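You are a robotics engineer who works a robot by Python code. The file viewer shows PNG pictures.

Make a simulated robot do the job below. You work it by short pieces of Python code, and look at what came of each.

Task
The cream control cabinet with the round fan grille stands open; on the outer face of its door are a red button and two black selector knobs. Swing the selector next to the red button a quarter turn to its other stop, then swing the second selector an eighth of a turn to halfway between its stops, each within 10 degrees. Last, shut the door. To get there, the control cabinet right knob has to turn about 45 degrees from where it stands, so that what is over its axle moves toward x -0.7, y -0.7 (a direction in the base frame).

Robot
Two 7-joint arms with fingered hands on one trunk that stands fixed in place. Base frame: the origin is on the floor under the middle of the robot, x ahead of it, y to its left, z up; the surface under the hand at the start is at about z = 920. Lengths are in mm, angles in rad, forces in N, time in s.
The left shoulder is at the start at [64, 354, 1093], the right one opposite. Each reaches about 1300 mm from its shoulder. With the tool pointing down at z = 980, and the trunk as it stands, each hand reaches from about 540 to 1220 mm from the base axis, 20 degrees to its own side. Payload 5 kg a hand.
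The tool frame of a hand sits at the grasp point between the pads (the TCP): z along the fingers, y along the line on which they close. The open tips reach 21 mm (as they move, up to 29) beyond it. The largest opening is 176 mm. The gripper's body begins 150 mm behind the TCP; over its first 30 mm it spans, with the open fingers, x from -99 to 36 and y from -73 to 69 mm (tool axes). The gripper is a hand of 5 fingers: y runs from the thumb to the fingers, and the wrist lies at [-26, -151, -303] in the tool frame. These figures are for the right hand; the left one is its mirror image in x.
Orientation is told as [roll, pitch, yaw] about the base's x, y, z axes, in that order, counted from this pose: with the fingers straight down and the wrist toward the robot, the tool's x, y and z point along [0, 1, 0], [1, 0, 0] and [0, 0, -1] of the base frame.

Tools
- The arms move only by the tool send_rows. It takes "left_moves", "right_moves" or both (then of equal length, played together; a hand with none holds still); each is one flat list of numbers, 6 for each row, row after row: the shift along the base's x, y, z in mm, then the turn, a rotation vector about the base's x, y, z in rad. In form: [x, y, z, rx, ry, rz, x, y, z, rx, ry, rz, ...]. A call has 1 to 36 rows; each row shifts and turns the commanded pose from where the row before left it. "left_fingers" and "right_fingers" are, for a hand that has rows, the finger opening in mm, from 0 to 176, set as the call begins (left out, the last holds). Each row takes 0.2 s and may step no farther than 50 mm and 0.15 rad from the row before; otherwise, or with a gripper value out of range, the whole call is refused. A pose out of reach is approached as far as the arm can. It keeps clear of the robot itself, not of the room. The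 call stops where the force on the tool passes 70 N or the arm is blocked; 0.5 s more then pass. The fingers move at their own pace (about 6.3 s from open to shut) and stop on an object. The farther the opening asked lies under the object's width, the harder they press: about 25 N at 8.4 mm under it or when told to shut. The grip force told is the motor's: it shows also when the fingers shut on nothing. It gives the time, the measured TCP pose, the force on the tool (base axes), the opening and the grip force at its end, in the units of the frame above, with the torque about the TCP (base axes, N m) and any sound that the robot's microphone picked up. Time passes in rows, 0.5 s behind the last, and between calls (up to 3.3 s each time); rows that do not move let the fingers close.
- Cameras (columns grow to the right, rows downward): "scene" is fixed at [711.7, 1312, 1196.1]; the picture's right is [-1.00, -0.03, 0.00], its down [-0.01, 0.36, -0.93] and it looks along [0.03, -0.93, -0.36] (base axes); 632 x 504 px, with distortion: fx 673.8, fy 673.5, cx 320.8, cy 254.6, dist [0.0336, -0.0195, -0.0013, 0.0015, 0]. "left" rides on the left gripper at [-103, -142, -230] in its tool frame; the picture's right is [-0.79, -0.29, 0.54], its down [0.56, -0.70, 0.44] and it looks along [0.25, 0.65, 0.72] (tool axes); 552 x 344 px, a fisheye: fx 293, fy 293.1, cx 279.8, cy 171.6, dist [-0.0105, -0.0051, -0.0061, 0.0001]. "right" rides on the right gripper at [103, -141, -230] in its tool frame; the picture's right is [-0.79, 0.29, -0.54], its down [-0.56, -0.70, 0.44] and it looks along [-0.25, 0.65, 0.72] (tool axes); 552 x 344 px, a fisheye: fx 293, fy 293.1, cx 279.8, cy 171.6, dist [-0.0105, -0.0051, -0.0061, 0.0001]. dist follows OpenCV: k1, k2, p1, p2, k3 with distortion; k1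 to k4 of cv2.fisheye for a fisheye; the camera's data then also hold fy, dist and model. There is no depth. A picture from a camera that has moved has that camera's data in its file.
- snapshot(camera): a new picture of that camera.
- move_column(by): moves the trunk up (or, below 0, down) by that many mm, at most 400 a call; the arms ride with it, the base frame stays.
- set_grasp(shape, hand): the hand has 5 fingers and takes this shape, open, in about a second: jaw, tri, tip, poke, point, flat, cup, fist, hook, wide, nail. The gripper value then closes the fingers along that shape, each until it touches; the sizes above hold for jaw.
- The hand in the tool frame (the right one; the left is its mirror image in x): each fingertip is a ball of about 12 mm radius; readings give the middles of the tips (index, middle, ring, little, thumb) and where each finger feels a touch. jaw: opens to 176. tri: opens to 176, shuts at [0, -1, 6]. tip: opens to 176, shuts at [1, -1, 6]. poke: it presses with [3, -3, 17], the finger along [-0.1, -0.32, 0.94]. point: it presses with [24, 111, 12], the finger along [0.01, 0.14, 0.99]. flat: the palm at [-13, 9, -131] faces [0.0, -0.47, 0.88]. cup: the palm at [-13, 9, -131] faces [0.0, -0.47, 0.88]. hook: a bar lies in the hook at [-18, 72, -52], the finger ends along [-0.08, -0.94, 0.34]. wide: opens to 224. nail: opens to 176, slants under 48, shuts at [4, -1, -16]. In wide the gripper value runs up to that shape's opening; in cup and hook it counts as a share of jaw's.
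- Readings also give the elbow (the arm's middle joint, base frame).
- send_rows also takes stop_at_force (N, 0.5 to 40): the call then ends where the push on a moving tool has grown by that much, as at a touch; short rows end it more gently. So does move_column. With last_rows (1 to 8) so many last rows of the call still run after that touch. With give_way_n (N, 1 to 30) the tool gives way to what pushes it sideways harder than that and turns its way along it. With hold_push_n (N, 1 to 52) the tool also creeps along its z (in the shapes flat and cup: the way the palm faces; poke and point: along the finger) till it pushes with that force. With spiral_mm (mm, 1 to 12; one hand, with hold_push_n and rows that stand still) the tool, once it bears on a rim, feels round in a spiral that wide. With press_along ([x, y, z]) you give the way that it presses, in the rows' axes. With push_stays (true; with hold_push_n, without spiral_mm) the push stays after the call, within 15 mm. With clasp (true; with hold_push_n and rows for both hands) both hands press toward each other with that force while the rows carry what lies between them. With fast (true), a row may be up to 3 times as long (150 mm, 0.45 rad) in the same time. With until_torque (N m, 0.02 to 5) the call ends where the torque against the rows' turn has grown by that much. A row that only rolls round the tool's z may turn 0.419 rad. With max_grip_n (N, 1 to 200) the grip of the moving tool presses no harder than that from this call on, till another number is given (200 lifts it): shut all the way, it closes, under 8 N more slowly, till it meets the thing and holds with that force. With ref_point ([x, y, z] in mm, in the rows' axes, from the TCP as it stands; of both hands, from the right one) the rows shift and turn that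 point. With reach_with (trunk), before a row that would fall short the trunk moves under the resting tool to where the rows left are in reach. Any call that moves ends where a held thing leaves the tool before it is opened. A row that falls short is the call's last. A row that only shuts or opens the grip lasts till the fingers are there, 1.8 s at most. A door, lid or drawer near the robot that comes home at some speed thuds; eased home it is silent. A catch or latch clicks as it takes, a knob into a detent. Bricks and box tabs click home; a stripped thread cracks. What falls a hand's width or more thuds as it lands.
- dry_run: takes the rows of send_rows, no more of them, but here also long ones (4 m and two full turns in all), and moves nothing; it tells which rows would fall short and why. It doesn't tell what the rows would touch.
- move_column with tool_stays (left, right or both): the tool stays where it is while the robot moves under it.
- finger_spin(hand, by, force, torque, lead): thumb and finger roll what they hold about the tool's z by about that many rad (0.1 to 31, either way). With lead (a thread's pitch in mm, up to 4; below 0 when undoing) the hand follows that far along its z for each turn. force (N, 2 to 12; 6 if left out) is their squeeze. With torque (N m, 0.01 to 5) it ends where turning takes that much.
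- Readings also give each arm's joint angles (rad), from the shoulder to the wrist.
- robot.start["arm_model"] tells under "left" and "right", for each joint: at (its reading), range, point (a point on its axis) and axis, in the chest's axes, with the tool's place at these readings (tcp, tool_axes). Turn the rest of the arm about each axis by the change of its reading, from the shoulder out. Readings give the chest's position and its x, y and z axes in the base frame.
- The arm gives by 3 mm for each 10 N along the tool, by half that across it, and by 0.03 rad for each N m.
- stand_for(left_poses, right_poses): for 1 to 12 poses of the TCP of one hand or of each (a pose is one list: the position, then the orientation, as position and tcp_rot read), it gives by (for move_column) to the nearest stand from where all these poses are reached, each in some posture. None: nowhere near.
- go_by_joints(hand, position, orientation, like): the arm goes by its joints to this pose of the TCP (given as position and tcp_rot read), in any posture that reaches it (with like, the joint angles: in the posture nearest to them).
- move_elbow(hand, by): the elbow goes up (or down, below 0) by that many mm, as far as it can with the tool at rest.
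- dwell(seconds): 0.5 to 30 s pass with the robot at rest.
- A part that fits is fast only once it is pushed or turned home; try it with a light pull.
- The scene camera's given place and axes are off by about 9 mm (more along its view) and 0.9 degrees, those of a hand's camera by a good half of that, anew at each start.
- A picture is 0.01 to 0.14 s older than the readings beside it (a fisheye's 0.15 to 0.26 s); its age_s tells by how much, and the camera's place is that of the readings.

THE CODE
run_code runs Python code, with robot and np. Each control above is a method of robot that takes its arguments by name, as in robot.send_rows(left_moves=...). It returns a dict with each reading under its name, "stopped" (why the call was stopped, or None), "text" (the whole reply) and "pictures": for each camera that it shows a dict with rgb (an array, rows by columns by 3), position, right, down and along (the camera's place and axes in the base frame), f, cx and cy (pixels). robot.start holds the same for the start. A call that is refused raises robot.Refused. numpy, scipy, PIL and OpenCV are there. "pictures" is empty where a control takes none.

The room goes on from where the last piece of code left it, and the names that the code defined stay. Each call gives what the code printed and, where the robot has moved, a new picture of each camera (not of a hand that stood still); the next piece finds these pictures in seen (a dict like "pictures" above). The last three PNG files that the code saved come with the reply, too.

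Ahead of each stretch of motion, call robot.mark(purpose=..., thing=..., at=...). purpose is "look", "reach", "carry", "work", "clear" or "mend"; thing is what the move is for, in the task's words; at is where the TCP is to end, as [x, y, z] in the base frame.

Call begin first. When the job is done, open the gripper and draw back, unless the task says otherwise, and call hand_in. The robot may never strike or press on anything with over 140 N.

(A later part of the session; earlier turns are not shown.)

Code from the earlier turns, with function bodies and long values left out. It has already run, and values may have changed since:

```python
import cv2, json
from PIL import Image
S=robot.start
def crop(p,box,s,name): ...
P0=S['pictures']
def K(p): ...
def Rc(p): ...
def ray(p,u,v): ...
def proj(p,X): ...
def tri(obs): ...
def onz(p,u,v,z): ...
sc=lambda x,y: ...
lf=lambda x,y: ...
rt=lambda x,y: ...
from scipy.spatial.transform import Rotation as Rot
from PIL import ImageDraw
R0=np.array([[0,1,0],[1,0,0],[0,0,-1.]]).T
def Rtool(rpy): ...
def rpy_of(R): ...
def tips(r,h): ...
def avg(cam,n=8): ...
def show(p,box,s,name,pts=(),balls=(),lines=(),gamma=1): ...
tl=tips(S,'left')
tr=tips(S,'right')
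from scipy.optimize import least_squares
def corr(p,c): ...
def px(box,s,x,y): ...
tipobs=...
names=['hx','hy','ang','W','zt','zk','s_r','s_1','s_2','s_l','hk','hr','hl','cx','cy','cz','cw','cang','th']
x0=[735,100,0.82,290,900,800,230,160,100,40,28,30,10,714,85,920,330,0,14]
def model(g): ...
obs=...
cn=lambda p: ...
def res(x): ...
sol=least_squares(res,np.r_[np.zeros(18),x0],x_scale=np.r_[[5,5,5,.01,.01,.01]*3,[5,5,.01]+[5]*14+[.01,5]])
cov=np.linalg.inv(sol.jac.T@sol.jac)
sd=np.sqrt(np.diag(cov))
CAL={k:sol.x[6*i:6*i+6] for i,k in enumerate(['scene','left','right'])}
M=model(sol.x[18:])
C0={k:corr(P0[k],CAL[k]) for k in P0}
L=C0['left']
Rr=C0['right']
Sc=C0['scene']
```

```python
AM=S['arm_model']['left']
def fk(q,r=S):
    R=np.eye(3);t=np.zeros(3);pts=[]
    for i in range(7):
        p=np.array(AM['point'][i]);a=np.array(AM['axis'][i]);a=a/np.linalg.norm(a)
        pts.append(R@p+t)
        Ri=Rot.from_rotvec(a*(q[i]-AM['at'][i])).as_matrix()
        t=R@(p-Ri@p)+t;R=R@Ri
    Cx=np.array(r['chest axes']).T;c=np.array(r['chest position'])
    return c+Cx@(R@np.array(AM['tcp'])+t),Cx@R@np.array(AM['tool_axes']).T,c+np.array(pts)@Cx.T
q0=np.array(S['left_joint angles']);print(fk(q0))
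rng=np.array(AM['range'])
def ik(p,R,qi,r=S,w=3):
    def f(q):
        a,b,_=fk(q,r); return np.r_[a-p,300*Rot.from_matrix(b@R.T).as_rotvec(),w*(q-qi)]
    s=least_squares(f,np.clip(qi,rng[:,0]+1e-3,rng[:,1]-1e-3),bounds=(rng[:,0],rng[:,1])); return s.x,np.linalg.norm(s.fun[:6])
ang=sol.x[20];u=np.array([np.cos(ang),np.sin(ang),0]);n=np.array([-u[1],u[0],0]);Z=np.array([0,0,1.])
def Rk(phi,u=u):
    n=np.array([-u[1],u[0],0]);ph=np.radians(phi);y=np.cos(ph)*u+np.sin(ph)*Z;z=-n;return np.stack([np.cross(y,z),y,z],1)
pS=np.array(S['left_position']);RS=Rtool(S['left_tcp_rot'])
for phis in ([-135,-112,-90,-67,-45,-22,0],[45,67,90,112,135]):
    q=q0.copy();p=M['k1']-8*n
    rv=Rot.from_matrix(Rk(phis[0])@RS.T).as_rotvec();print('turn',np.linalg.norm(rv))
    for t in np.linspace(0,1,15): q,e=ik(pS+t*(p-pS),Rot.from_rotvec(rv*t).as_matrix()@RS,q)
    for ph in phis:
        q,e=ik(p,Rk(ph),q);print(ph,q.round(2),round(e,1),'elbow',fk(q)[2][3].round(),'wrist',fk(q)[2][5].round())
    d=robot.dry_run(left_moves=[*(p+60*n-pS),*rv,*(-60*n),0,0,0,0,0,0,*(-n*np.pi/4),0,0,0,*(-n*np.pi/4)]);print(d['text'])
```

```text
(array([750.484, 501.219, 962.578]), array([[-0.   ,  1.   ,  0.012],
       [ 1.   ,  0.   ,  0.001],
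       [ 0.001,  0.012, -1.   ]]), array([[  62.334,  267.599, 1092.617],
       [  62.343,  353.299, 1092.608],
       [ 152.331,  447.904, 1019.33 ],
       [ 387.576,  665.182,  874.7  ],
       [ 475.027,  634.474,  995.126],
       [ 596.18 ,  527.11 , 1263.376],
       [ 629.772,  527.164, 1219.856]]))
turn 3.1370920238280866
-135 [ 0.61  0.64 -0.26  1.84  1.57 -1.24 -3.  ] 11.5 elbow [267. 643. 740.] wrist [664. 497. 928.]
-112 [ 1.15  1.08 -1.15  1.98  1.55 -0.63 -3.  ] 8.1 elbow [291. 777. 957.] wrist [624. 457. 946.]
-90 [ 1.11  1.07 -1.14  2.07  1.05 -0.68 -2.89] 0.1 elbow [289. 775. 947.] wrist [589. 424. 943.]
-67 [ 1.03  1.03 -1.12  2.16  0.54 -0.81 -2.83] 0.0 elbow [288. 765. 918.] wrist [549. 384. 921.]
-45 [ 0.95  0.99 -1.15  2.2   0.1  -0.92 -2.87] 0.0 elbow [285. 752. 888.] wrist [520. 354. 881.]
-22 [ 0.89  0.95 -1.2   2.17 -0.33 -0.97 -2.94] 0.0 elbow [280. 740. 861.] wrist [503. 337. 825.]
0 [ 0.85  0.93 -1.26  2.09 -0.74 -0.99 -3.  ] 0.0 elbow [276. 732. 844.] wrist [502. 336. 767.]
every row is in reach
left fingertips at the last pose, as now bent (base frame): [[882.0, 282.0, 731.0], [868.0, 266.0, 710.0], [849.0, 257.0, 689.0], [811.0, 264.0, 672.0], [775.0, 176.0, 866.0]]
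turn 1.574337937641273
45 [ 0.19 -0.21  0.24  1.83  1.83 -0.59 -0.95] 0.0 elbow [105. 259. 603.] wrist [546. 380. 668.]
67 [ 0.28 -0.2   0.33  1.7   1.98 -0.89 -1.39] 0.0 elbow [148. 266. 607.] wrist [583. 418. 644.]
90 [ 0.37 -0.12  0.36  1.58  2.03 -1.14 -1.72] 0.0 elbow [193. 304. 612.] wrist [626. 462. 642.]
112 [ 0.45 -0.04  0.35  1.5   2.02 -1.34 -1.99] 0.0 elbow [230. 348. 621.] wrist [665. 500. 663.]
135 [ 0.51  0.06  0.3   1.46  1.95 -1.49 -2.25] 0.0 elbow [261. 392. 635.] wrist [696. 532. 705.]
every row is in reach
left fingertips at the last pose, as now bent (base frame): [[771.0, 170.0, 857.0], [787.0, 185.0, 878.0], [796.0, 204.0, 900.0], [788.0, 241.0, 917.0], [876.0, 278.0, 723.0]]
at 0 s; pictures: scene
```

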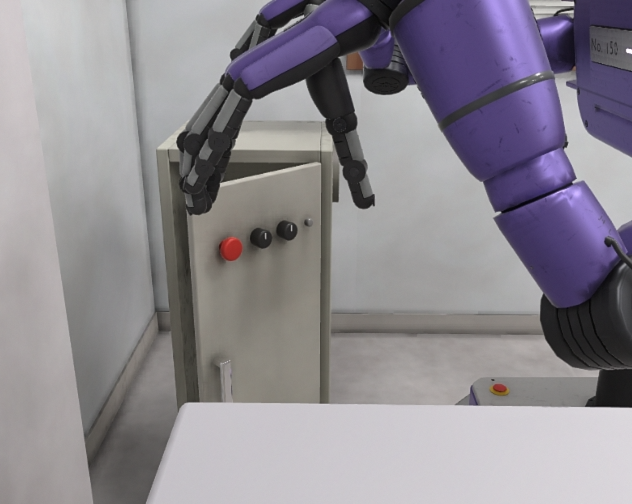

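```python
robot.mark(purpose="reach",thing="selector next to the red button",at=(M['k1']-6*n).round().tolist())
r=robot.set_grasp(shape='tip',hand='left');print(r['text'])
```

```text
clock: 0.9
left_position: [765.2, 502.7, 951.9]
left_tcp_rot: [0.005, 0.001, 0.002]
left_ft_force: [-0.5, 0.3, 0.5]
left_wrist_torque: [0.07, -0.04, 0.01]
left_width: 168.7
left_grasp_force: 0.0
left_shape: tip
left_fingertips: [[-0.1, 99.7, 4.7], [15.1, -7.4, -75.2], [44.0, -13.9, -90.0], [63.8, -16.1, -100.3], [0.0, -101.4, 3.6]]
left_joint angles: [1.065, 0.684, -0.127, 1.984, 0.789, -2.03, 0.391]
left_elbow: [387.4, 664.2, 874.7]
right_position: [784.4, -85.2, 1000.9]
right_tcp_rot: [-0.001, 0.002, 0.0]
right_ft_force: [-0.9, 0.2, 1.1]
right_wrist_torque: [0.01, -0.01, 0.01]
right_width: 175.7
right_grasp_force: 0.1
right_shape: jaw
right_fingertips: [[11.3, 100.5, 6.6], [-19.0, 99.7, 6.1], [-47.5, 100.7, 0.2], [-75.1, 98.7, -31.6], [0.3, -101.2, 3.7]]
right_joint angles: [1.56, 0.284, -0.869, 1.836, 0.803, -2.035, 1.061]
right_elbow: [547.2, -467.8, 1025.8]
trunk travel left (down, up): [-254.0, 547.0]
chest position: [58.4, -0.8, 1095.1]
chest axes: [[0.9823, -0.0001, -0.1872], [0.0001, 1.0, 0.0], [0.1872, 0.0, 0.9823]]
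at 1 s; pictures: scene, left
```

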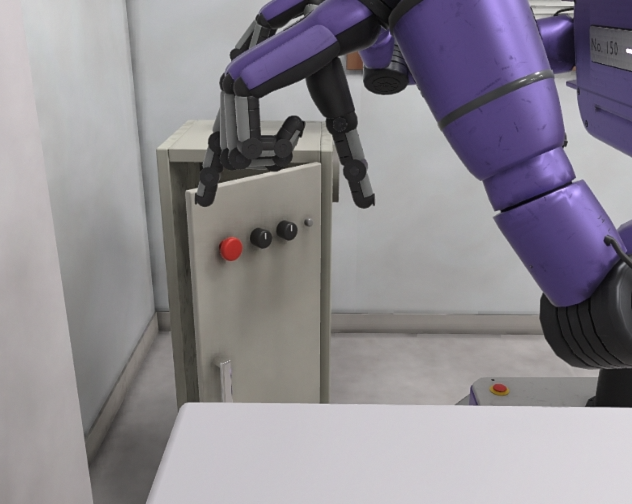

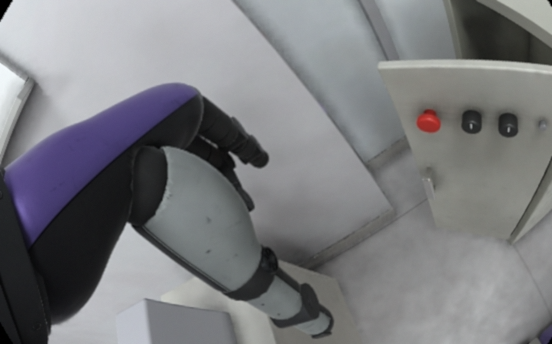

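```python
def pose(r): return np.array(r['left_position'],float),Rtool(r['left_tcp_rot'])
def rows_from(p0,Ra,poses):
    out=[]
    for p,R in poses:
        out+=list(p-p0)+list(Rot.from_matrix(R@Ra.T).as_rotvec());p0,Ra=p,R
    a=np.array(out).reshape(-1,6);print('rows',len(a),'max step',np.linalg.norm(a[:,:3],axis=1).max().round(1),np.linalg.norm(a[:,3:],axis=1).max().round(3))
    return [float(v) for v in out]
ease=lambda t:t*t*(3-2*t)
def line(p0,Ra,p1,Rb,N,e=ease):
    rv=Rot.from_matrix(Rb@Ra.T).as_rotvec()
    return [(p0+(p1-p0)*e(t),Rot.from_rotvec(rv*e(t)).as_matrix()@Ra) for t in np.arange(1,N+1)/N]
def brief(r):
    print('\n'.join(l for l in r['text'].split('\n') if not l.startswith(('right_','chest','trunk'))));print('stopped',r['stopped'])
P1=dict(seen);r1=r
H=M['dho']*[1,1,0]
p0,Ra=pose(r);path=line(p0,Ra,M['k1']+45*n,Rk(45),20)
print([round(float(min((p+R@np.array(t)-H)@n for t in ([0,100,6],[0,-101,6])))) for p,R in path])
rows=rows_from(p0,Ra,path)
d=robot.dry_run(left_moves=rows);print(d['text'])
if 'every row is in reach' in d['text']:
    r=robot.send_rows(left_moves=rows,left_fingers=54);brief(r);cmd=path[-1];print(cmd[0],rpy_of(cmd[1]))
```

```text
[179, 175, 169, 161, 153, 143, 134, 124, 115, 107, 99, 92, 86, 81, 76, 73, 69, 67, 66, 65]
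rows 20 max step 21.3 0.118
every row is in reach
left fingertips at the last pose, as now bent (base frame): [[838.0, 314.0, 864.0], [730.0, 330.0, 778.0], [731.0, 351.0, 753.0], [733.0, 368.0, 738.0], [737.0, 213.0, 721.0]]
clock: 8.2
left_position: [785.4, 267.5, 795.2]
left_tcp_rot: [-1.575, -0.786, 0.793]
left_ft_force: [-1.0, 0.3, 0.4]
left_wrist_torque: [0.0, 0.0, 0.0]
left_width: 53.3
left_grasp_force: 0.1
left_shape: tip
left_fingertips: [[-0.6, 38.7, 6.4], [15.2, -6.0, -81.1], [42.9, -13.2, -96.8], [63.8, -13.7, -107.9], [0.8, -40.5, 4.0]]
left_joint angles: [0.195, 0.689, -0.48, 1.934, 1.166, 0.525, 0.264]
left_elbow: [107.9, 656.7, 699.3]
left joints allow a turn about the tool's z of: [4.538, -0.175]
stopped None
[785.264 267.499 792.734] [-1.571 -0.785  0.791]
at 8 s; pictures: scene, left
```

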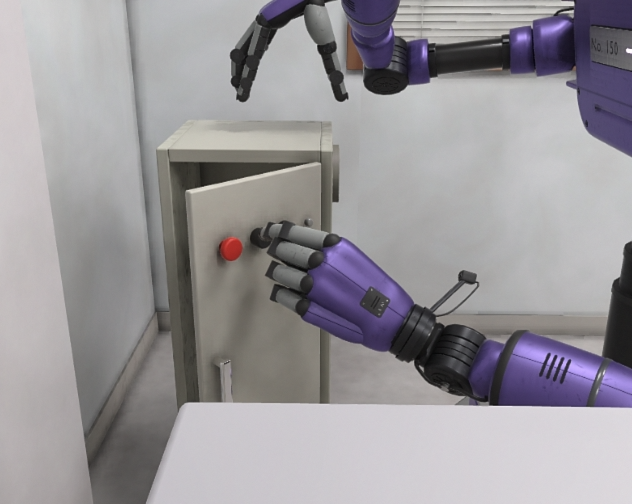

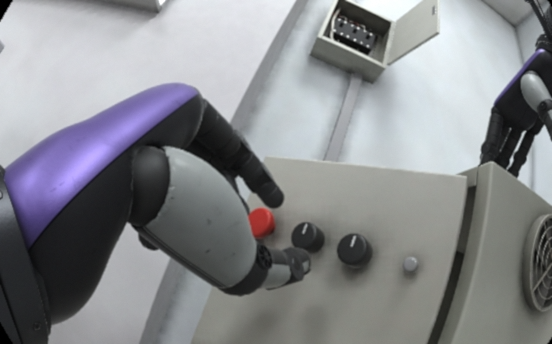

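```python
r2=robot.snapshot(camera='left');brief(r2)
P2={k:avg(k) for k in ('scene','left','right')}
def circ(c,rad,u=u): 
    t=np.linspace(0,2*np.pi,50);return c+rad*(np.outer(np.cos(t),u)+np.outer(np.sin(t),Z))
t2=tips(r2,'left') if 'left_position' in r2 else tips(r,'left')
L=corr(P2['left'],CAL['left'])
show(L,(230,170,430,310),7,'a.png',pts=[M[k] for k in ('red','k1','k2','lamp')],balls=[(t2[0],12),(t2[4],12)],lines=[circ(M['k1'],17),circ(M['k2'],17),circ(M['k1']-26*n,17),circ(M['k2']-26*n,17)],gamma=.7)
show(L,(240,130,552,344),5,'b.png',pts=list(M.values()))
show(corr(P2['scene'],CAL['scene']),(150,60,370,290),6,'c.png',pts=list(M.values()),balls=[(t2[0],12),(t2[4],12)]+[(t,12) for t in tips(r,'right')],gamma=.7)
```

```text
taken
stopped None
at 8 s; pictures: a.png, b.png, c.png
```

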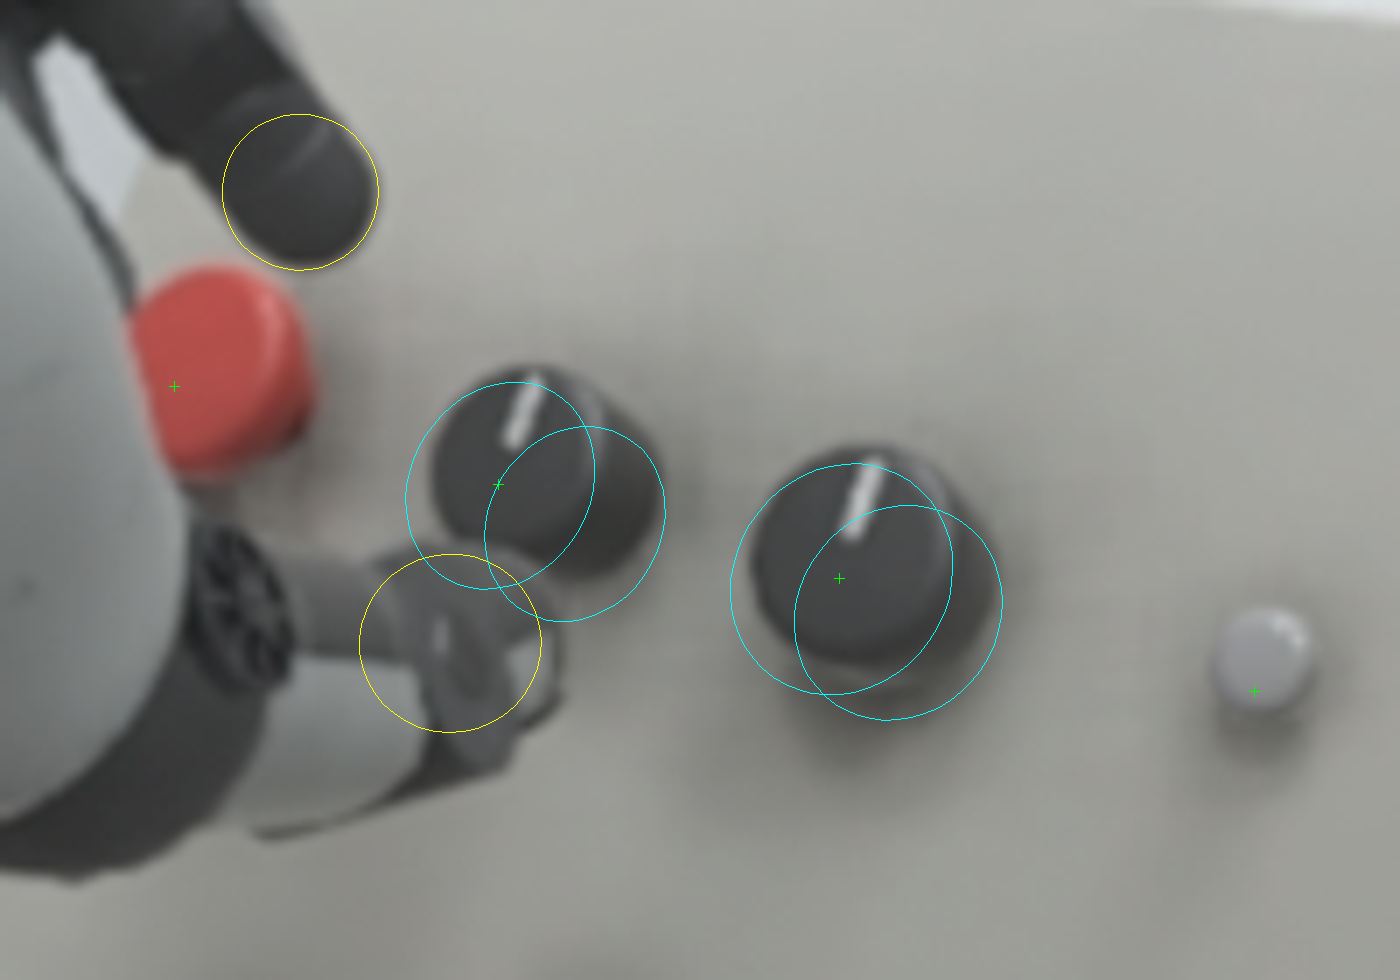

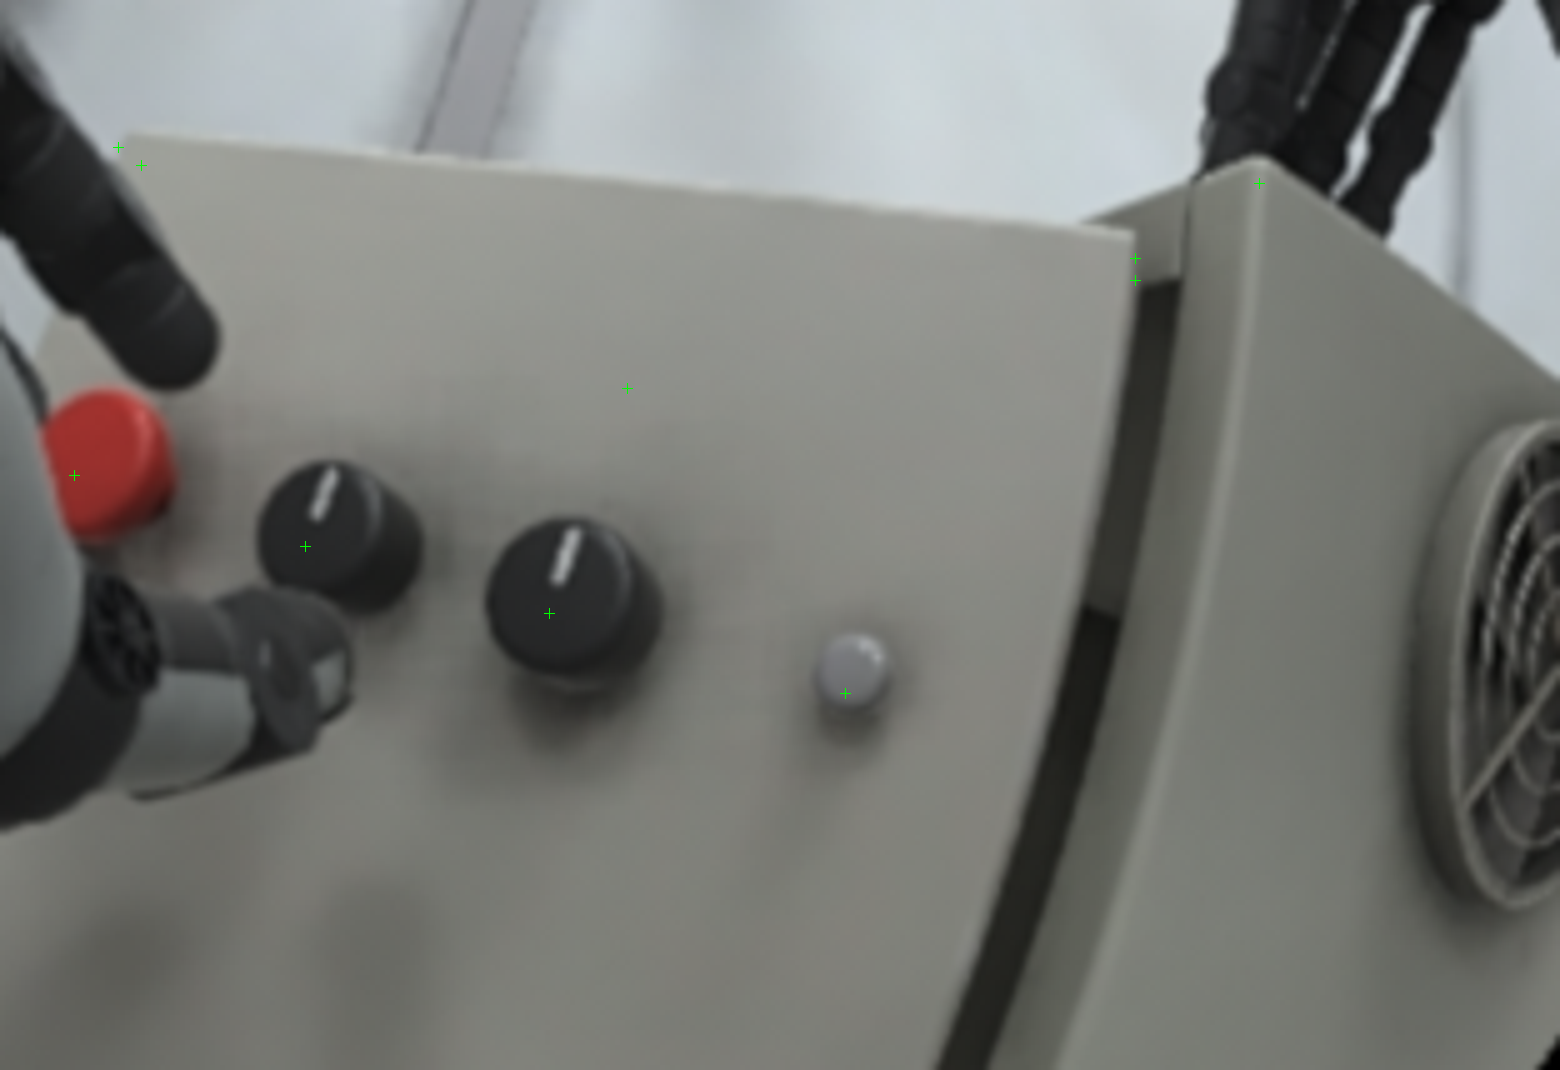

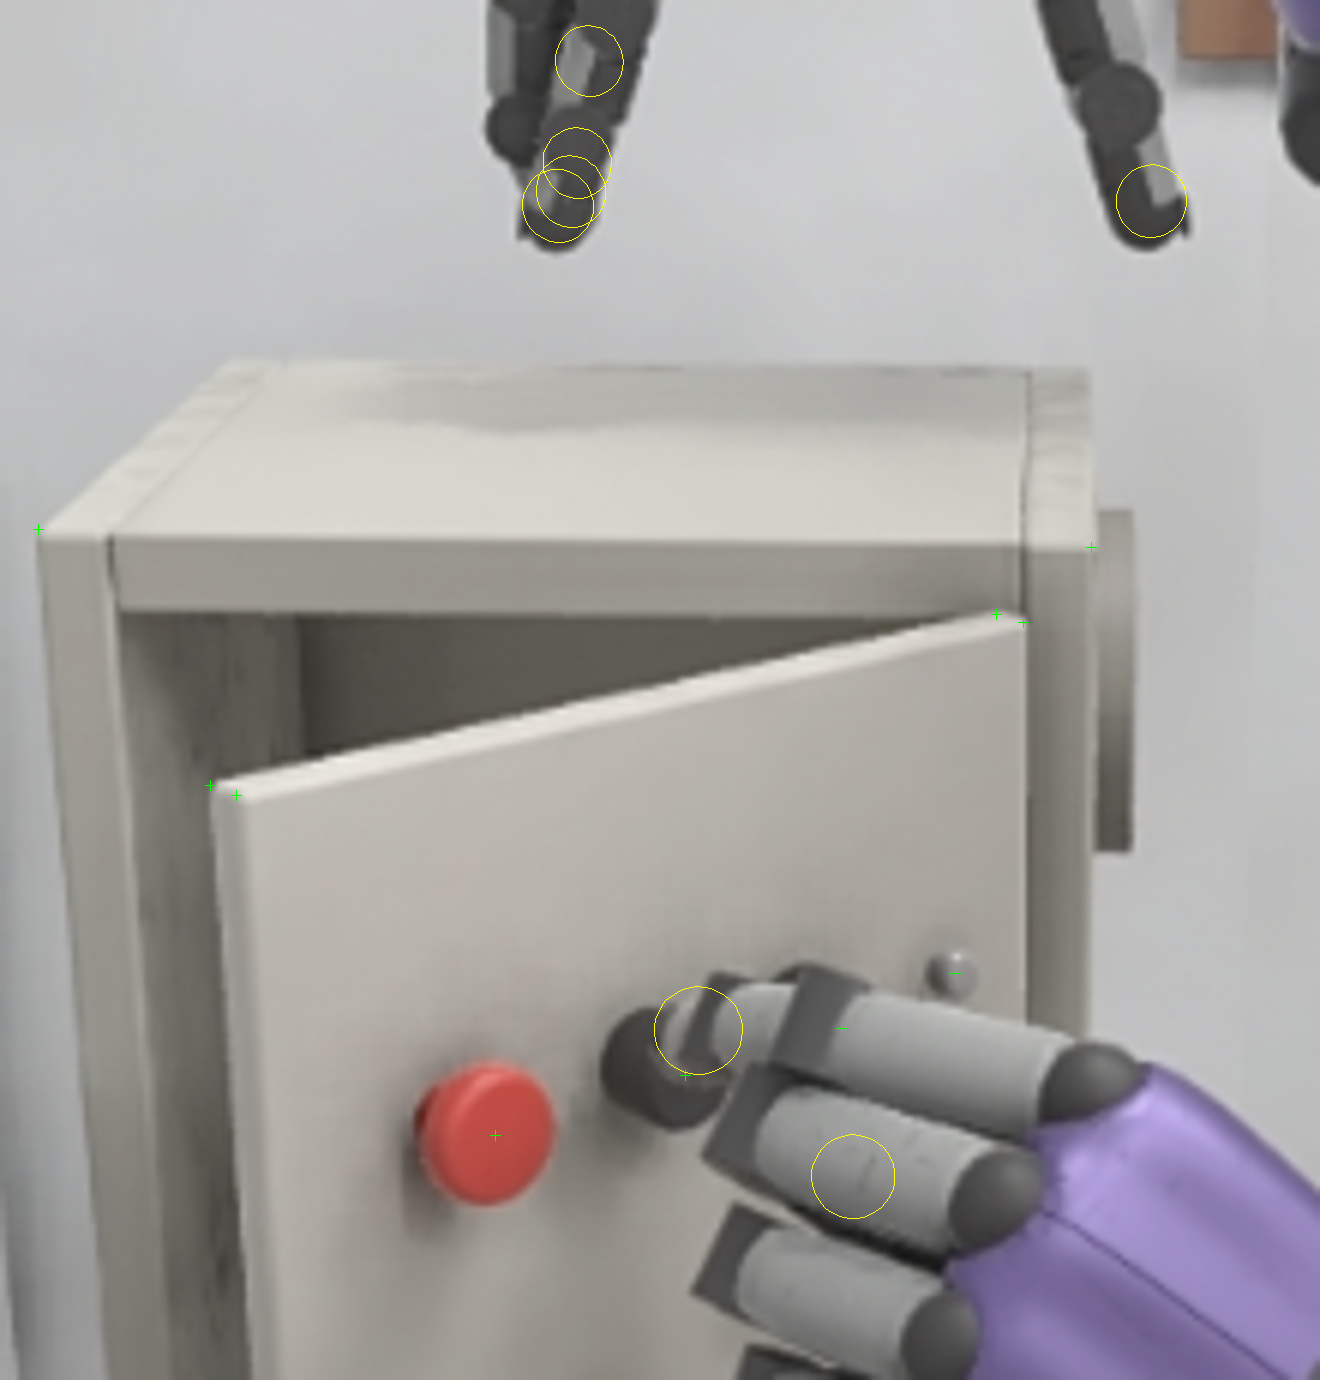

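```python
l2a=lambda x,y:(P2['left'],*px((230,170),7,x,y)); l2b=lambda x,y:(P2['left'],*px((240,130),5,x,y)); s2=lambda x,y:(P0['scene'],*px((150,60),6,x,y))
obs2=[o for o in obs if not(o[0]=='cf' and o[1][0] is P0['scene'])]+[('k1',l2a(510,462)),('k2',l2a(848,553)),('lamp',l2a(1262,660)),('red',l2a(190,372)),('dfo',l2b(127,133)),('dho',l2b(1136,232)),('cn',l2b(1262,155)),
  ('dfo',s2(246,802)),('dfi',s2(210,786)),('cf',s2(38,535)),('dhi',s2(992,611))]
tipobs2=tipobs+[('left2',t2[0],px((230,170),7,302,190)),('scene',tr[4],px((150,60),6,1146,214)),('scene',tr[0],px((150,60),6,556,216))]
def res(x):
    c={k:x[6*i:6*i+6] for i,k in enumerate(['scene','left','right'])}
    C={k:corr(P0[k],c[k]) for k in c}; C['left2']=corr(P2['left'],c['left']); M=model(x[18:]); r=[]
    for k,X,uv in tipobs2: r+=list((proj(C[k],X)[0]-uv)/(0.5 if k=='left2' else 1.0))
    for nme,(p,u_,v) in obs2: r+=list((proj(C['left2' if p is P2['left'] else cn(p)],M[nme])[0]-[u_,v])/0.6)
    for i,(a,b) in enumerate([(9,.016),(5,.009),(5,.009)]): r+=list(x[6*i:6*i+3]/a)+list(x[6*i+3:6*i+6]/b)
    r.append((x[18+15]-920)/5)
    return np.array(r)
sol=least_squares(res,sol.x,x_scale=np.r_[[5,5,5,.01,.01,.01]*3,[5,5,.01]+[5]*14+[.01,5]])
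sd=np.sqrt(np.diag(np.linalg.inv(sol.jac.T@sol.jac)))
print(sol.x[:18].reshape(3,6)); print({n_:(round(v,3),round(s,3)) for n_,v,s in zip(names,sol.x[18:].tolist(),sd[18:].tolist())}); print(sol.fun.round(1))
CAL={k:sol.x[6*i:6*i+6] for i,k in enumerate(['scene','left','right'])}
M=model(sol.x[18:]);G=dict(zip(names,sol.x[18:])); print(M)
ang=G['ang'];u=np.array([np.cos(ang),np.sin(ang),0]);n=np.array([-u[1],u[0],0]);H=M['dho']*[1,1,0]
kl=lambda rad:[circ(M[k]-h*n,rad,u) for k in ('k1','k2') for h in (0,G['hk'])]
show(corr(P2['left'],CAL['left']),(230,170,430,310),7,'a.png',pts=[M[k] for k in ('red','k1','k2','lamp')],balls=[(t2[0],12),(t2[4],12)],lines=kl(16),gamma=.7)
show(corr(P0['left'],CAL['left']),(400,90,552,160),9,'b.png',pts=[M[k] for k in ('red','k1','k2','lamp')],lines=kl(16),gamma=.7)
show(corr(P2['right'],CAL['right']),(0,80,110,240),7,'c.png',pts=list(M.values()),balls=[(t2[0],12),(t2[4],12)],lines=kl(16),gamma=.7)
```

```text
[[-2.509 12.864 -9.718  0.002  0.028 -0.001]
 [ 3.045  7.139 -2.016 -0.005 -0.     0.008]
 [ 2.595 -2.683  0.835  0.009 -0.002 -0.003]]
{'hx': (721.149, 0.621), 'hy': (104.85, 0.706), 'ang': (0.792, 0.003), 'W': (286.552, 0.683), 'zt': (898.528, 0.508), 'zk': (795.895, 0.463), 's_r': (228.775, 0.769), 's_1': (159.417, 0.691), 's_2': (99.443, 0.646), 's_l': (39.394, 0.621), 'hk': (25.602, 0.661), 'hr': (26.74, 0.79), 'hl': (11.844, 0.869), 'cx': (700.79, 0.674), 'cy': (86.743, 0.764), 'cz': (918.914, 0.73), 'cw': (325.012, 1.27), 'cang': (0.008, 0.004), 'th': (12.817, 0.667)}
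[-0.3 -0.3 -1.2  0.4 -0.3  1.2  0.9  0.3  1.   0.8  0.7  0.3  0.1 -1.  -0.3 -0.  -0.   0.2 -0.5  0.4  1.4 -0.5  0.3  0.4 -0.6 -0.7 -1.2  0.   0.6  0.2  0.4
 -0.3  1.1  0.   1.3  0.4 -0.2 -0.1  0.7 -0.1  1.3  1.2 -0.3 -0.9  0.8 -0.4 -0.   0.3  0.3 -0.5 -0.6 -0.3 -0.5 -0.7 -0.3  0.1  0.2 -0.6 -0.9 -0.1 -0.1  0.8
 -1.2  0.   0.9 -0.4 -1.5 -0.8 -0.7  0.8 -0.2 -0.  -0.4  1.1 -0.  -0.  -0.4 -0.   0.2 -0.4  0.1  0.3 -0.6 -0.7 -0.9  0.6  0.3  1.1 -0.1  0.8 -0.9 -2.2  1.2
 -0.5 -0.1 -0.9  0.4  1.2 -0.3  1.4 -1.1  0.1  1.8 -0.1  0.6  1.4 -0.4 -0.6 -0.   0.9  0.5 -0.5  0.2  1.  -0.2 -0.4 -0.2]
{'red': array([862.837, 286.447, 795.895]), 'k1': array([814.922, 236.288, 795.895]), 'k2': array([772.789, 193.606, 795.895]), 'lamp': array([740.395, 141.206, 795.895]), 'dfo': array([922.456, 308.78 , 898.528]), 'dfi': array([931.577, 299.776, 898.528]), 'dho': array([721.149, 104.85 , 898.528]), 'dhi': array([730.271,  95.846, 898.528]), 'cn': array([700.79 ,  86.743, 918.914]), 'cf': array([1025.792,   89.252,  918.914]), 'cb': array([700.79 ,  86.743,   0.   ])}
at 8 s; pictures: a.png, b.png, c.png
```

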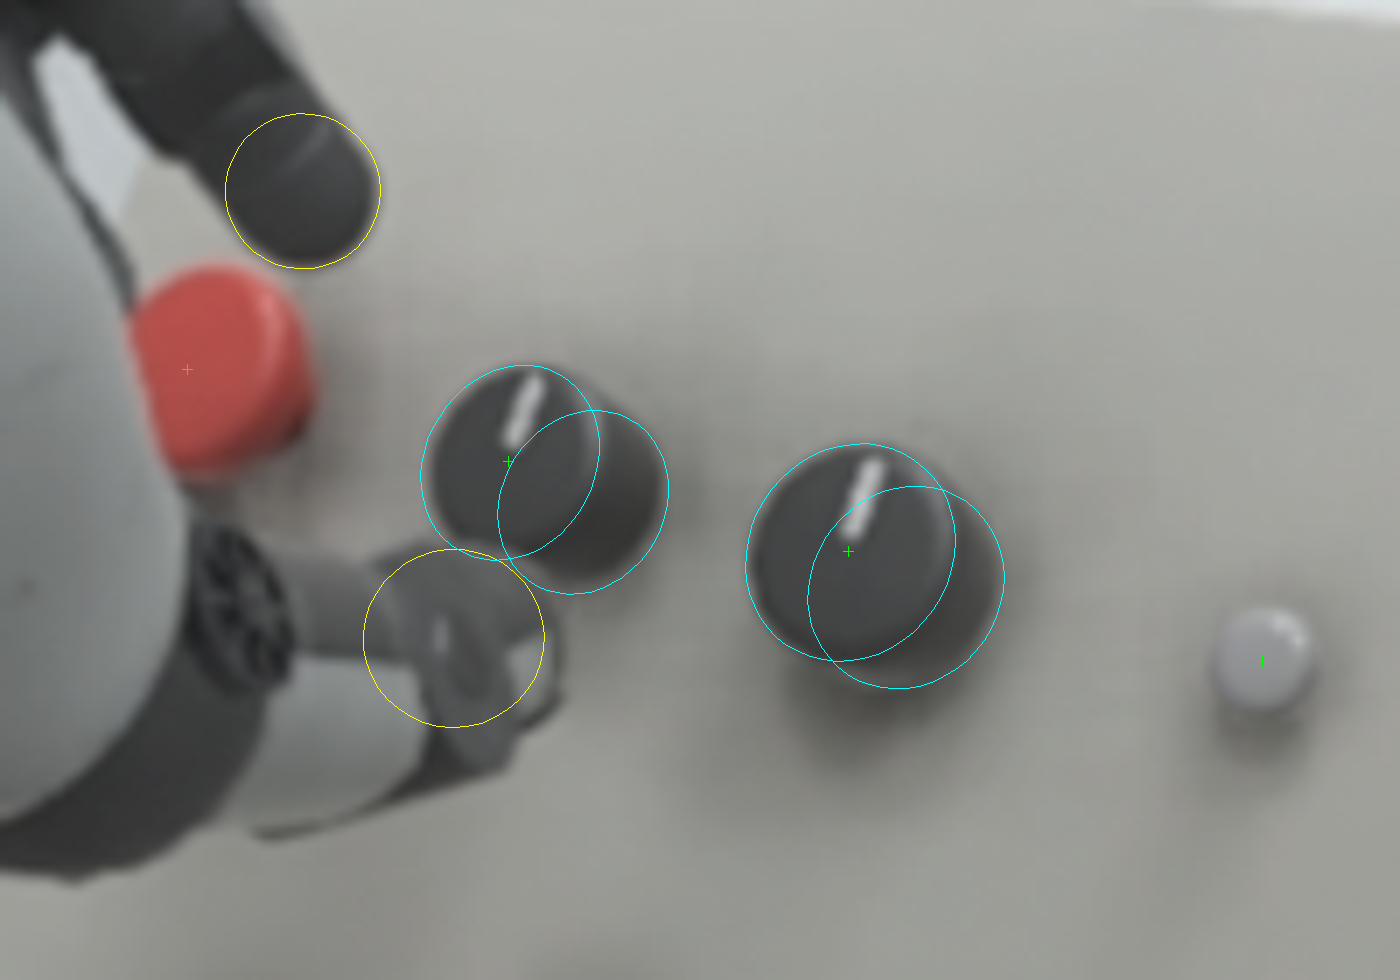

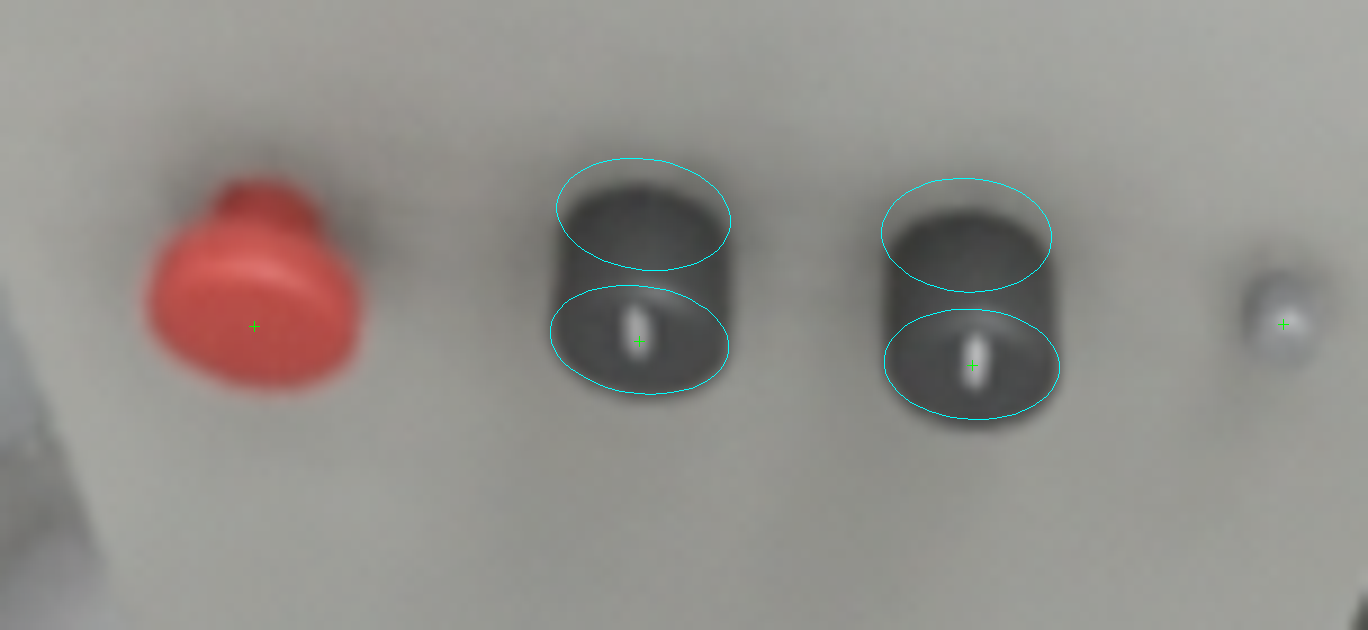

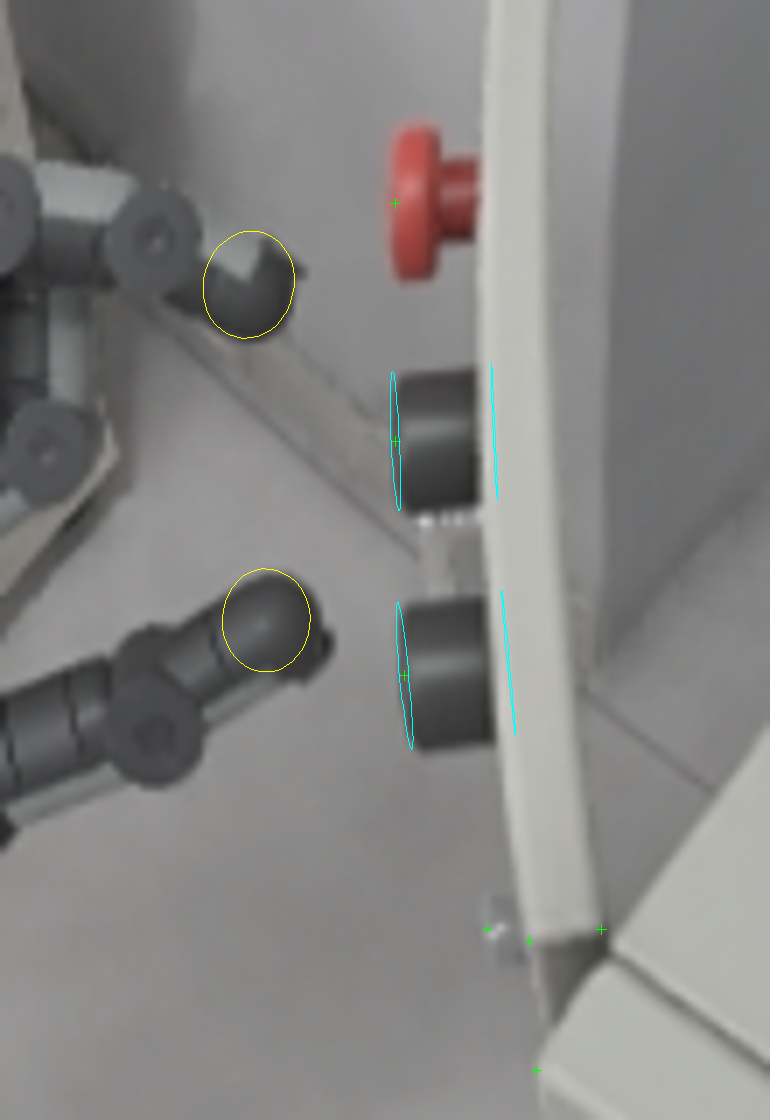

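```python
Rct=RS.T@Rc(P0['left']); pct=RS.T@(P0['left']['position']-pS)
def cur():
    p=robot.snapshot(camera='left')['pictures']['left']; R=Rot.from_matrix(Rc(p)@Rct.T).as_matrix(); return p['position']-R@pct,R
pc,Rcur=cur();print(pc,rpy_of(Rcur))
def kp(k,phi,back,u_=None):
    u_=u if u_ is None else u_; R=Rk(phi,u_); return k-back*R[:,2]+1.0*R[:,1],R
path=line(pc,Rcur,*kp(M['k1'],45,-2.5),3)+[kp(M['k1'],a,-2.5) for a in np.linspace(45,145,11)[1:]]+[kp(M['k1'],135,35),kp(M['k2'],67,35),kp(M['k2'],67,-2.5),kp(M['k2'],113,-2.5)]
d=robot.dry_run(left_moves=rows_from(pc,Rcur,path));print(d)
q=np.array(r['left_joint angles']);print(fk(q,r)[0])
for p,R in path:
    q,e=ik(p,R,q,r);print(q.round(2),round(e,1),fk(q,r)[2][3].round())
```

```text
[785.199 265.974 795.164] [-1.569 -0.788  0.787]
rows 17 max step 58.9 1.187
{'stopped': None, 'text': 'every row is in reach\nleft fingertips at the last pose, as now bent (base frame): [[768.0, 177.0, 831.0], [727.0, 262.0, 795.0], [736.0, 293.0, 800.0], [743.0, 315.0, 807.0], [789.0, 201.0, 758.0]]', 'every row is in reach': '', 'left fingertips at the last pose, as now bent (base frame)': [[768.0, 177.0, 831.0], [727.0, 262.0, 795.0], [736.0, 293.0, 800.0], [743.0, 315.0, 807.0], [789.0, 201.0, 758.0]], 'pictures': {}}
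[771.929 266.177 805.547]
[ 0.24  0.66 -0.5   1.89  1.17  0.5   0.26] 0.0 [120. 645. 690.]
[ 0.27  0.62 -0.51  1.86  1.17  0.48  0.24] 0.0 [134. 628. 681.]
[ 0.29  0.6  -0.51  1.85  1.17  0.47  0.23] 0.0 [142. 620. 677.]
[ 0.35  0.66 -0.6   1.79  1.02  0.58  0.29] 0.0 [165. 644. 699.]
[ 0.41  0.7  -0.67  1.73  0.88  0.67  0.31] 0.0 [184. 659. 716.]
[ 0.47  0.74 -0.72  1.67  0.76  0.75  0.31] 0.0 [202. 670. 732.]
[ 0.52  0.76 -0.76  1.62  0.64  0.82  0.3 ] 0.0 [218. 678. 746.]
[ 0.58  0.78 -0.8   1.58  0.53  0.88  0.27] 0.0 [232. 685. 759.]
[ 0.63  0.8  -0.83  1.54  0.43  0.92  0.24] 0.0 [245. 692. 773.]
[ 0.67  0.82 -0.85  1.51  0.32  0.96  0.19] 0.0 [257. 698. 787.]
[ 0.72  0.84 -0.88  1.49  0.22  0.99  0.14] 0.0 [267. 705. 801.]
[ 0.76  0.86 -0.9   1.49  0.12  1.    0.09] 0.0 [275. 712. 816.]
[ 0.81  0.88 -0.92  1.49  0.02  1.    0.03] 0.0 [282. 719. 831.]
[ 0.71  0.92 -0.88  1.54  0.15  1.02  0.07] 0.0 [249. 734. 827.]
[ 0.31  0.76 -0.68  1.86  0.92  0.71  0.18] 0.1 [143. 679. 722.]
[ 0.37  0.69 -0.7   1.81  0.91  0.68  0.17] 0.0 [168. 654. 707.]
[ 0.62  0.83 -0.88  1.65  0.4   0.88  0.08] 0.0 [237. 702. 779.]
at 8 s; pictures: scene
```

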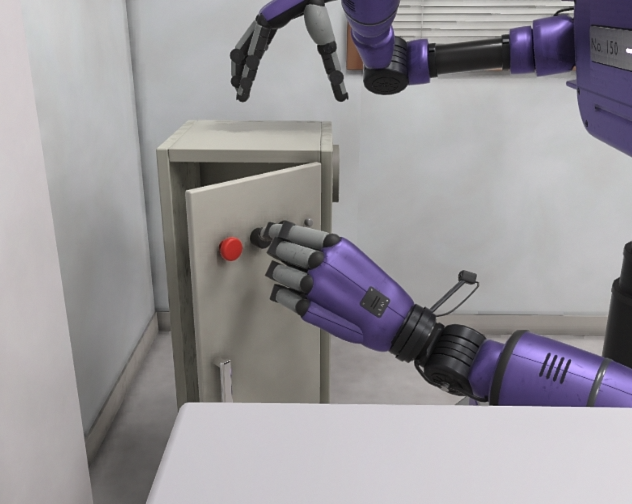

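```python
C0={k:corr(P0[k],CAL[k]) for k in P0}
print('box corner',tri([(C0['scene'],183,403),(C0['left'],145,300)]))
p,R=path[-1];print('expected tips',p+R@np.array(r['left_fingertips'][0]),p+R@np.array(r['left_fingertips'][4]))
g1=kp(M['k1'],45,-2.5)
robot.mark(purpose="reach",thing="selector next to the red button",at=g1[0].round().tolist())
r=robot.send_rows(left_moves=rows_from(pc,Rcur,line(pc,Rcur,*g1,8,e=lambda t:t)),left_fingers=44,stop_at_force=4);brief(r)
print('target',g1[0],'now',cur()[0])
def look(r,kk=None):
    global P3
    P3={k:corr(avg(k,4),CAL[k]) for k in ('scene','left','right')};p,R=cur();t=p+np.array(r['left_fingertips'])@R.T
    show(P3['left'],(220,170,420,310),6,'a.png',pts=[M[k] for k in ('red','k1','k2','lamp')],balls=[(t[0],12),(t[4],12)],lines=kl(16)[::2],gamma=.7)
    show(P3['right'],(0,30,130,240),6,'b.png',pts=list(M.values()),balls=[(t[0],12),(t[4],12)],lines=kl(16)[::2],gamma=.7)
look(r)
```

```text
box corner (array([826.6, 855.9, 875.6]), [0.4, 0.4])
expected tips [767.838 175.921 832.205] [788.775 200.547 759.848]
rows 8 max step 5.6 0.001
clock: 10.5
left_position: [817.5, 236.0, 796.2]
left_tcp_rot: [-1.576, -0.786, 0.793]
left_ft_force: [0.3, -0.1, -0.6]
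left_wrist_torque: [0.03, 0.04, 0.03]
left_width: 46.9
left_grasp_force: 0.1
left_shape: tip
left_fingertips: [[-3.6, 34.7, 6.8], [17.8, -6.4, -82.4], [42.7, -13.0, -96.4], [63.3, -14.8, -107.5], [0.2, -36.6, 5.7]]
left_joint angles: [0.265, 0.607, -0.503, 1.88, 1.161, 0.482, 0.229]
left_elbow: [137.9, 625.8, 679.0]
left joints allow a turn about the tool's z of: [4.538, -0.175]
stopped None
target [817.198 235.035 796.603] now [816.556 233.085 796.63 ]
at 10 s; pictures: scene, left, a.png, b.png
```

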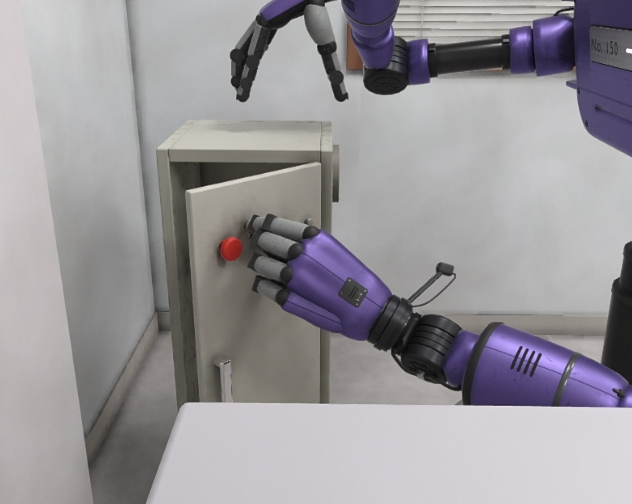

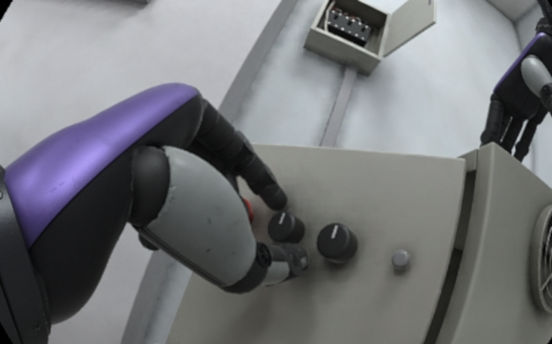

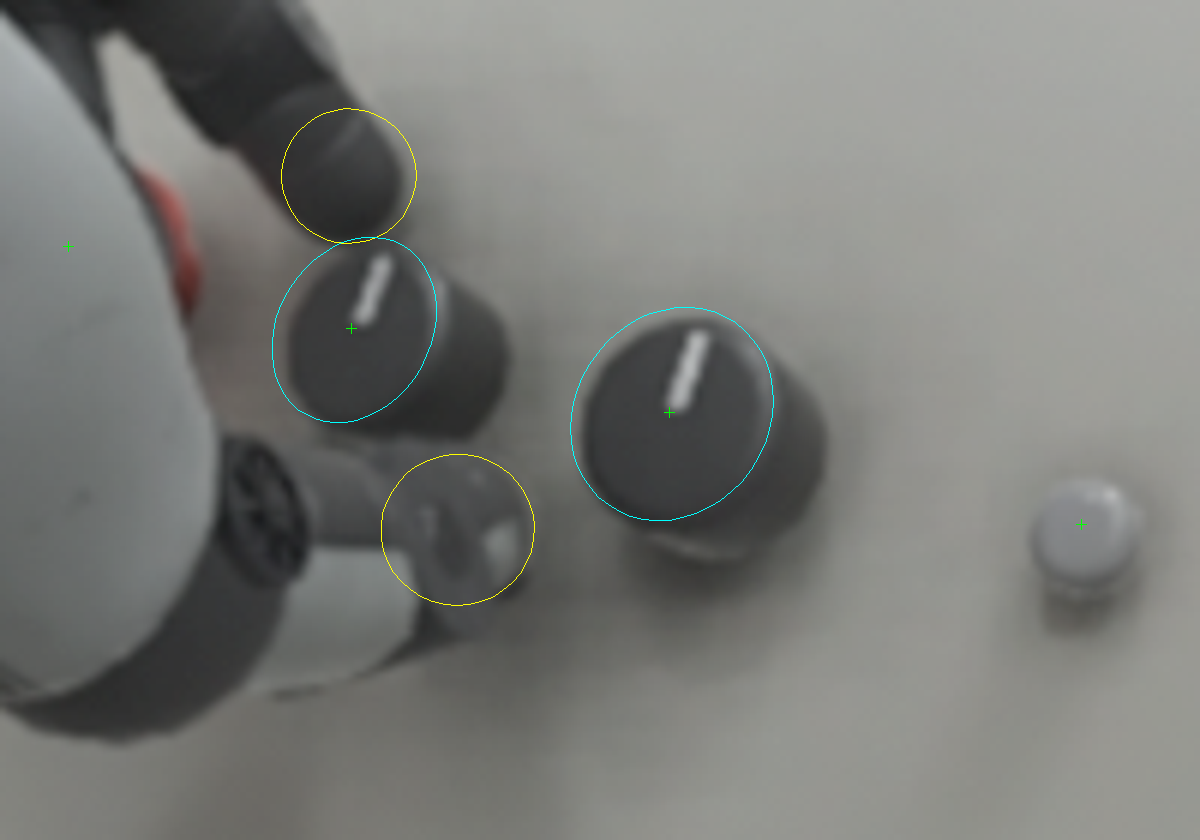

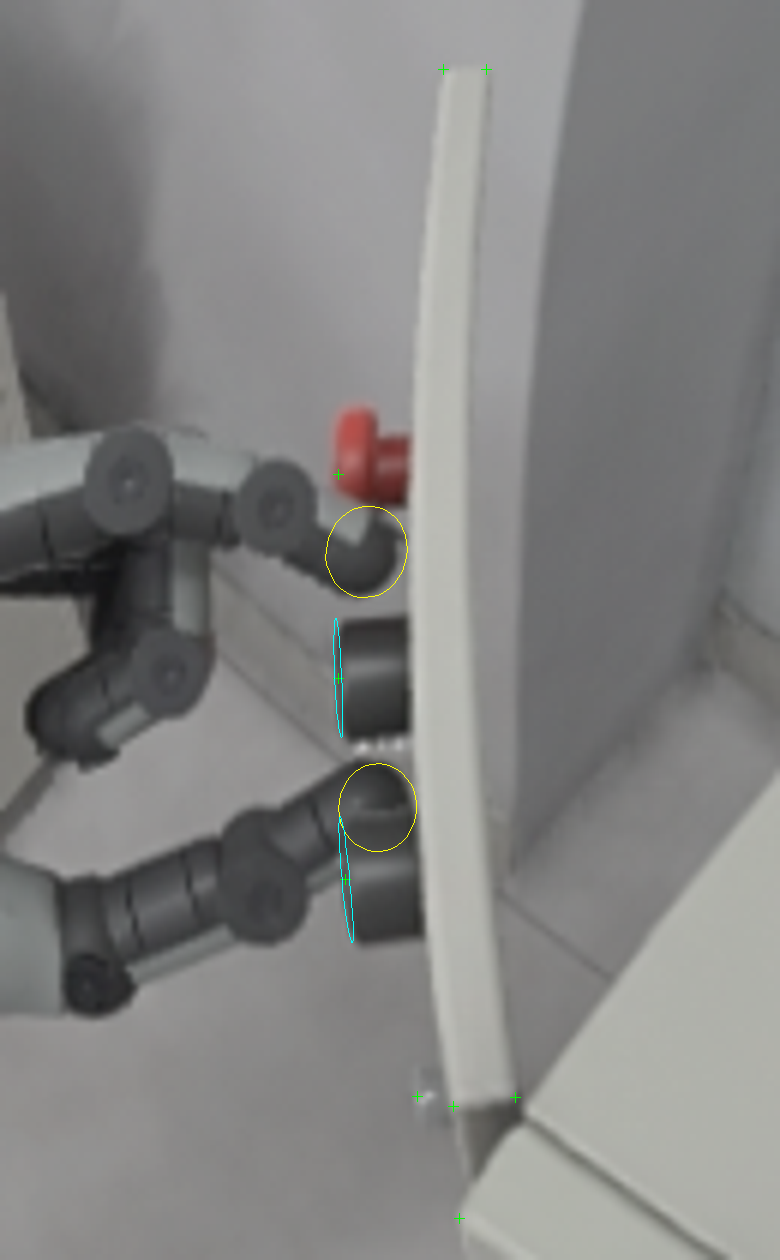

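```python
r=robot.send_rows(left_moves=[*(-1.0*n+0.6*u),0,0,0]+[0]*6*5,left_fingers=20,max_grip_n=15);brief(r)
print(cur()[0]);look(r)
```

```text
clock: 12.2
left_position: [816.3, 235.1, 795.5]
left_tcp_rot: [-1.576, -0.791, 0.794]
left_ft_force: [-2.1, -3.2, 1.5]
left_mean force: [-0.9, -2.18, 0.4]
left_wrist_torque: [0.09, -0.08, -0.05]
left_width: 35.8
left_grasp_force: 15.3
left_shape: tip
left_fingertips: [[-2.0, 25.5, 5.2], [14.7, -6.3, -100.9], [44.1, -10.7, -112.4], [64.3, -10.0, -123.3], [1.3, -28.3, 4.2]]
left_touch: [[-2.9, 16.7, 5.7], -, -, -, [1.5, -17.9, 4.2]]
left_joint angles: [0.269, 0.607, -0.504, 1.878, 1.159, 0.482, 0.229]
left_elbow: [133.2, 624.3, 679.5]
left joints allow a turn about the tool's z of: [4.538, -0.175]
stopped None
[818.25  232.811 796.507]
at 12 s; pictures: scene, left, a.png, b.png
```

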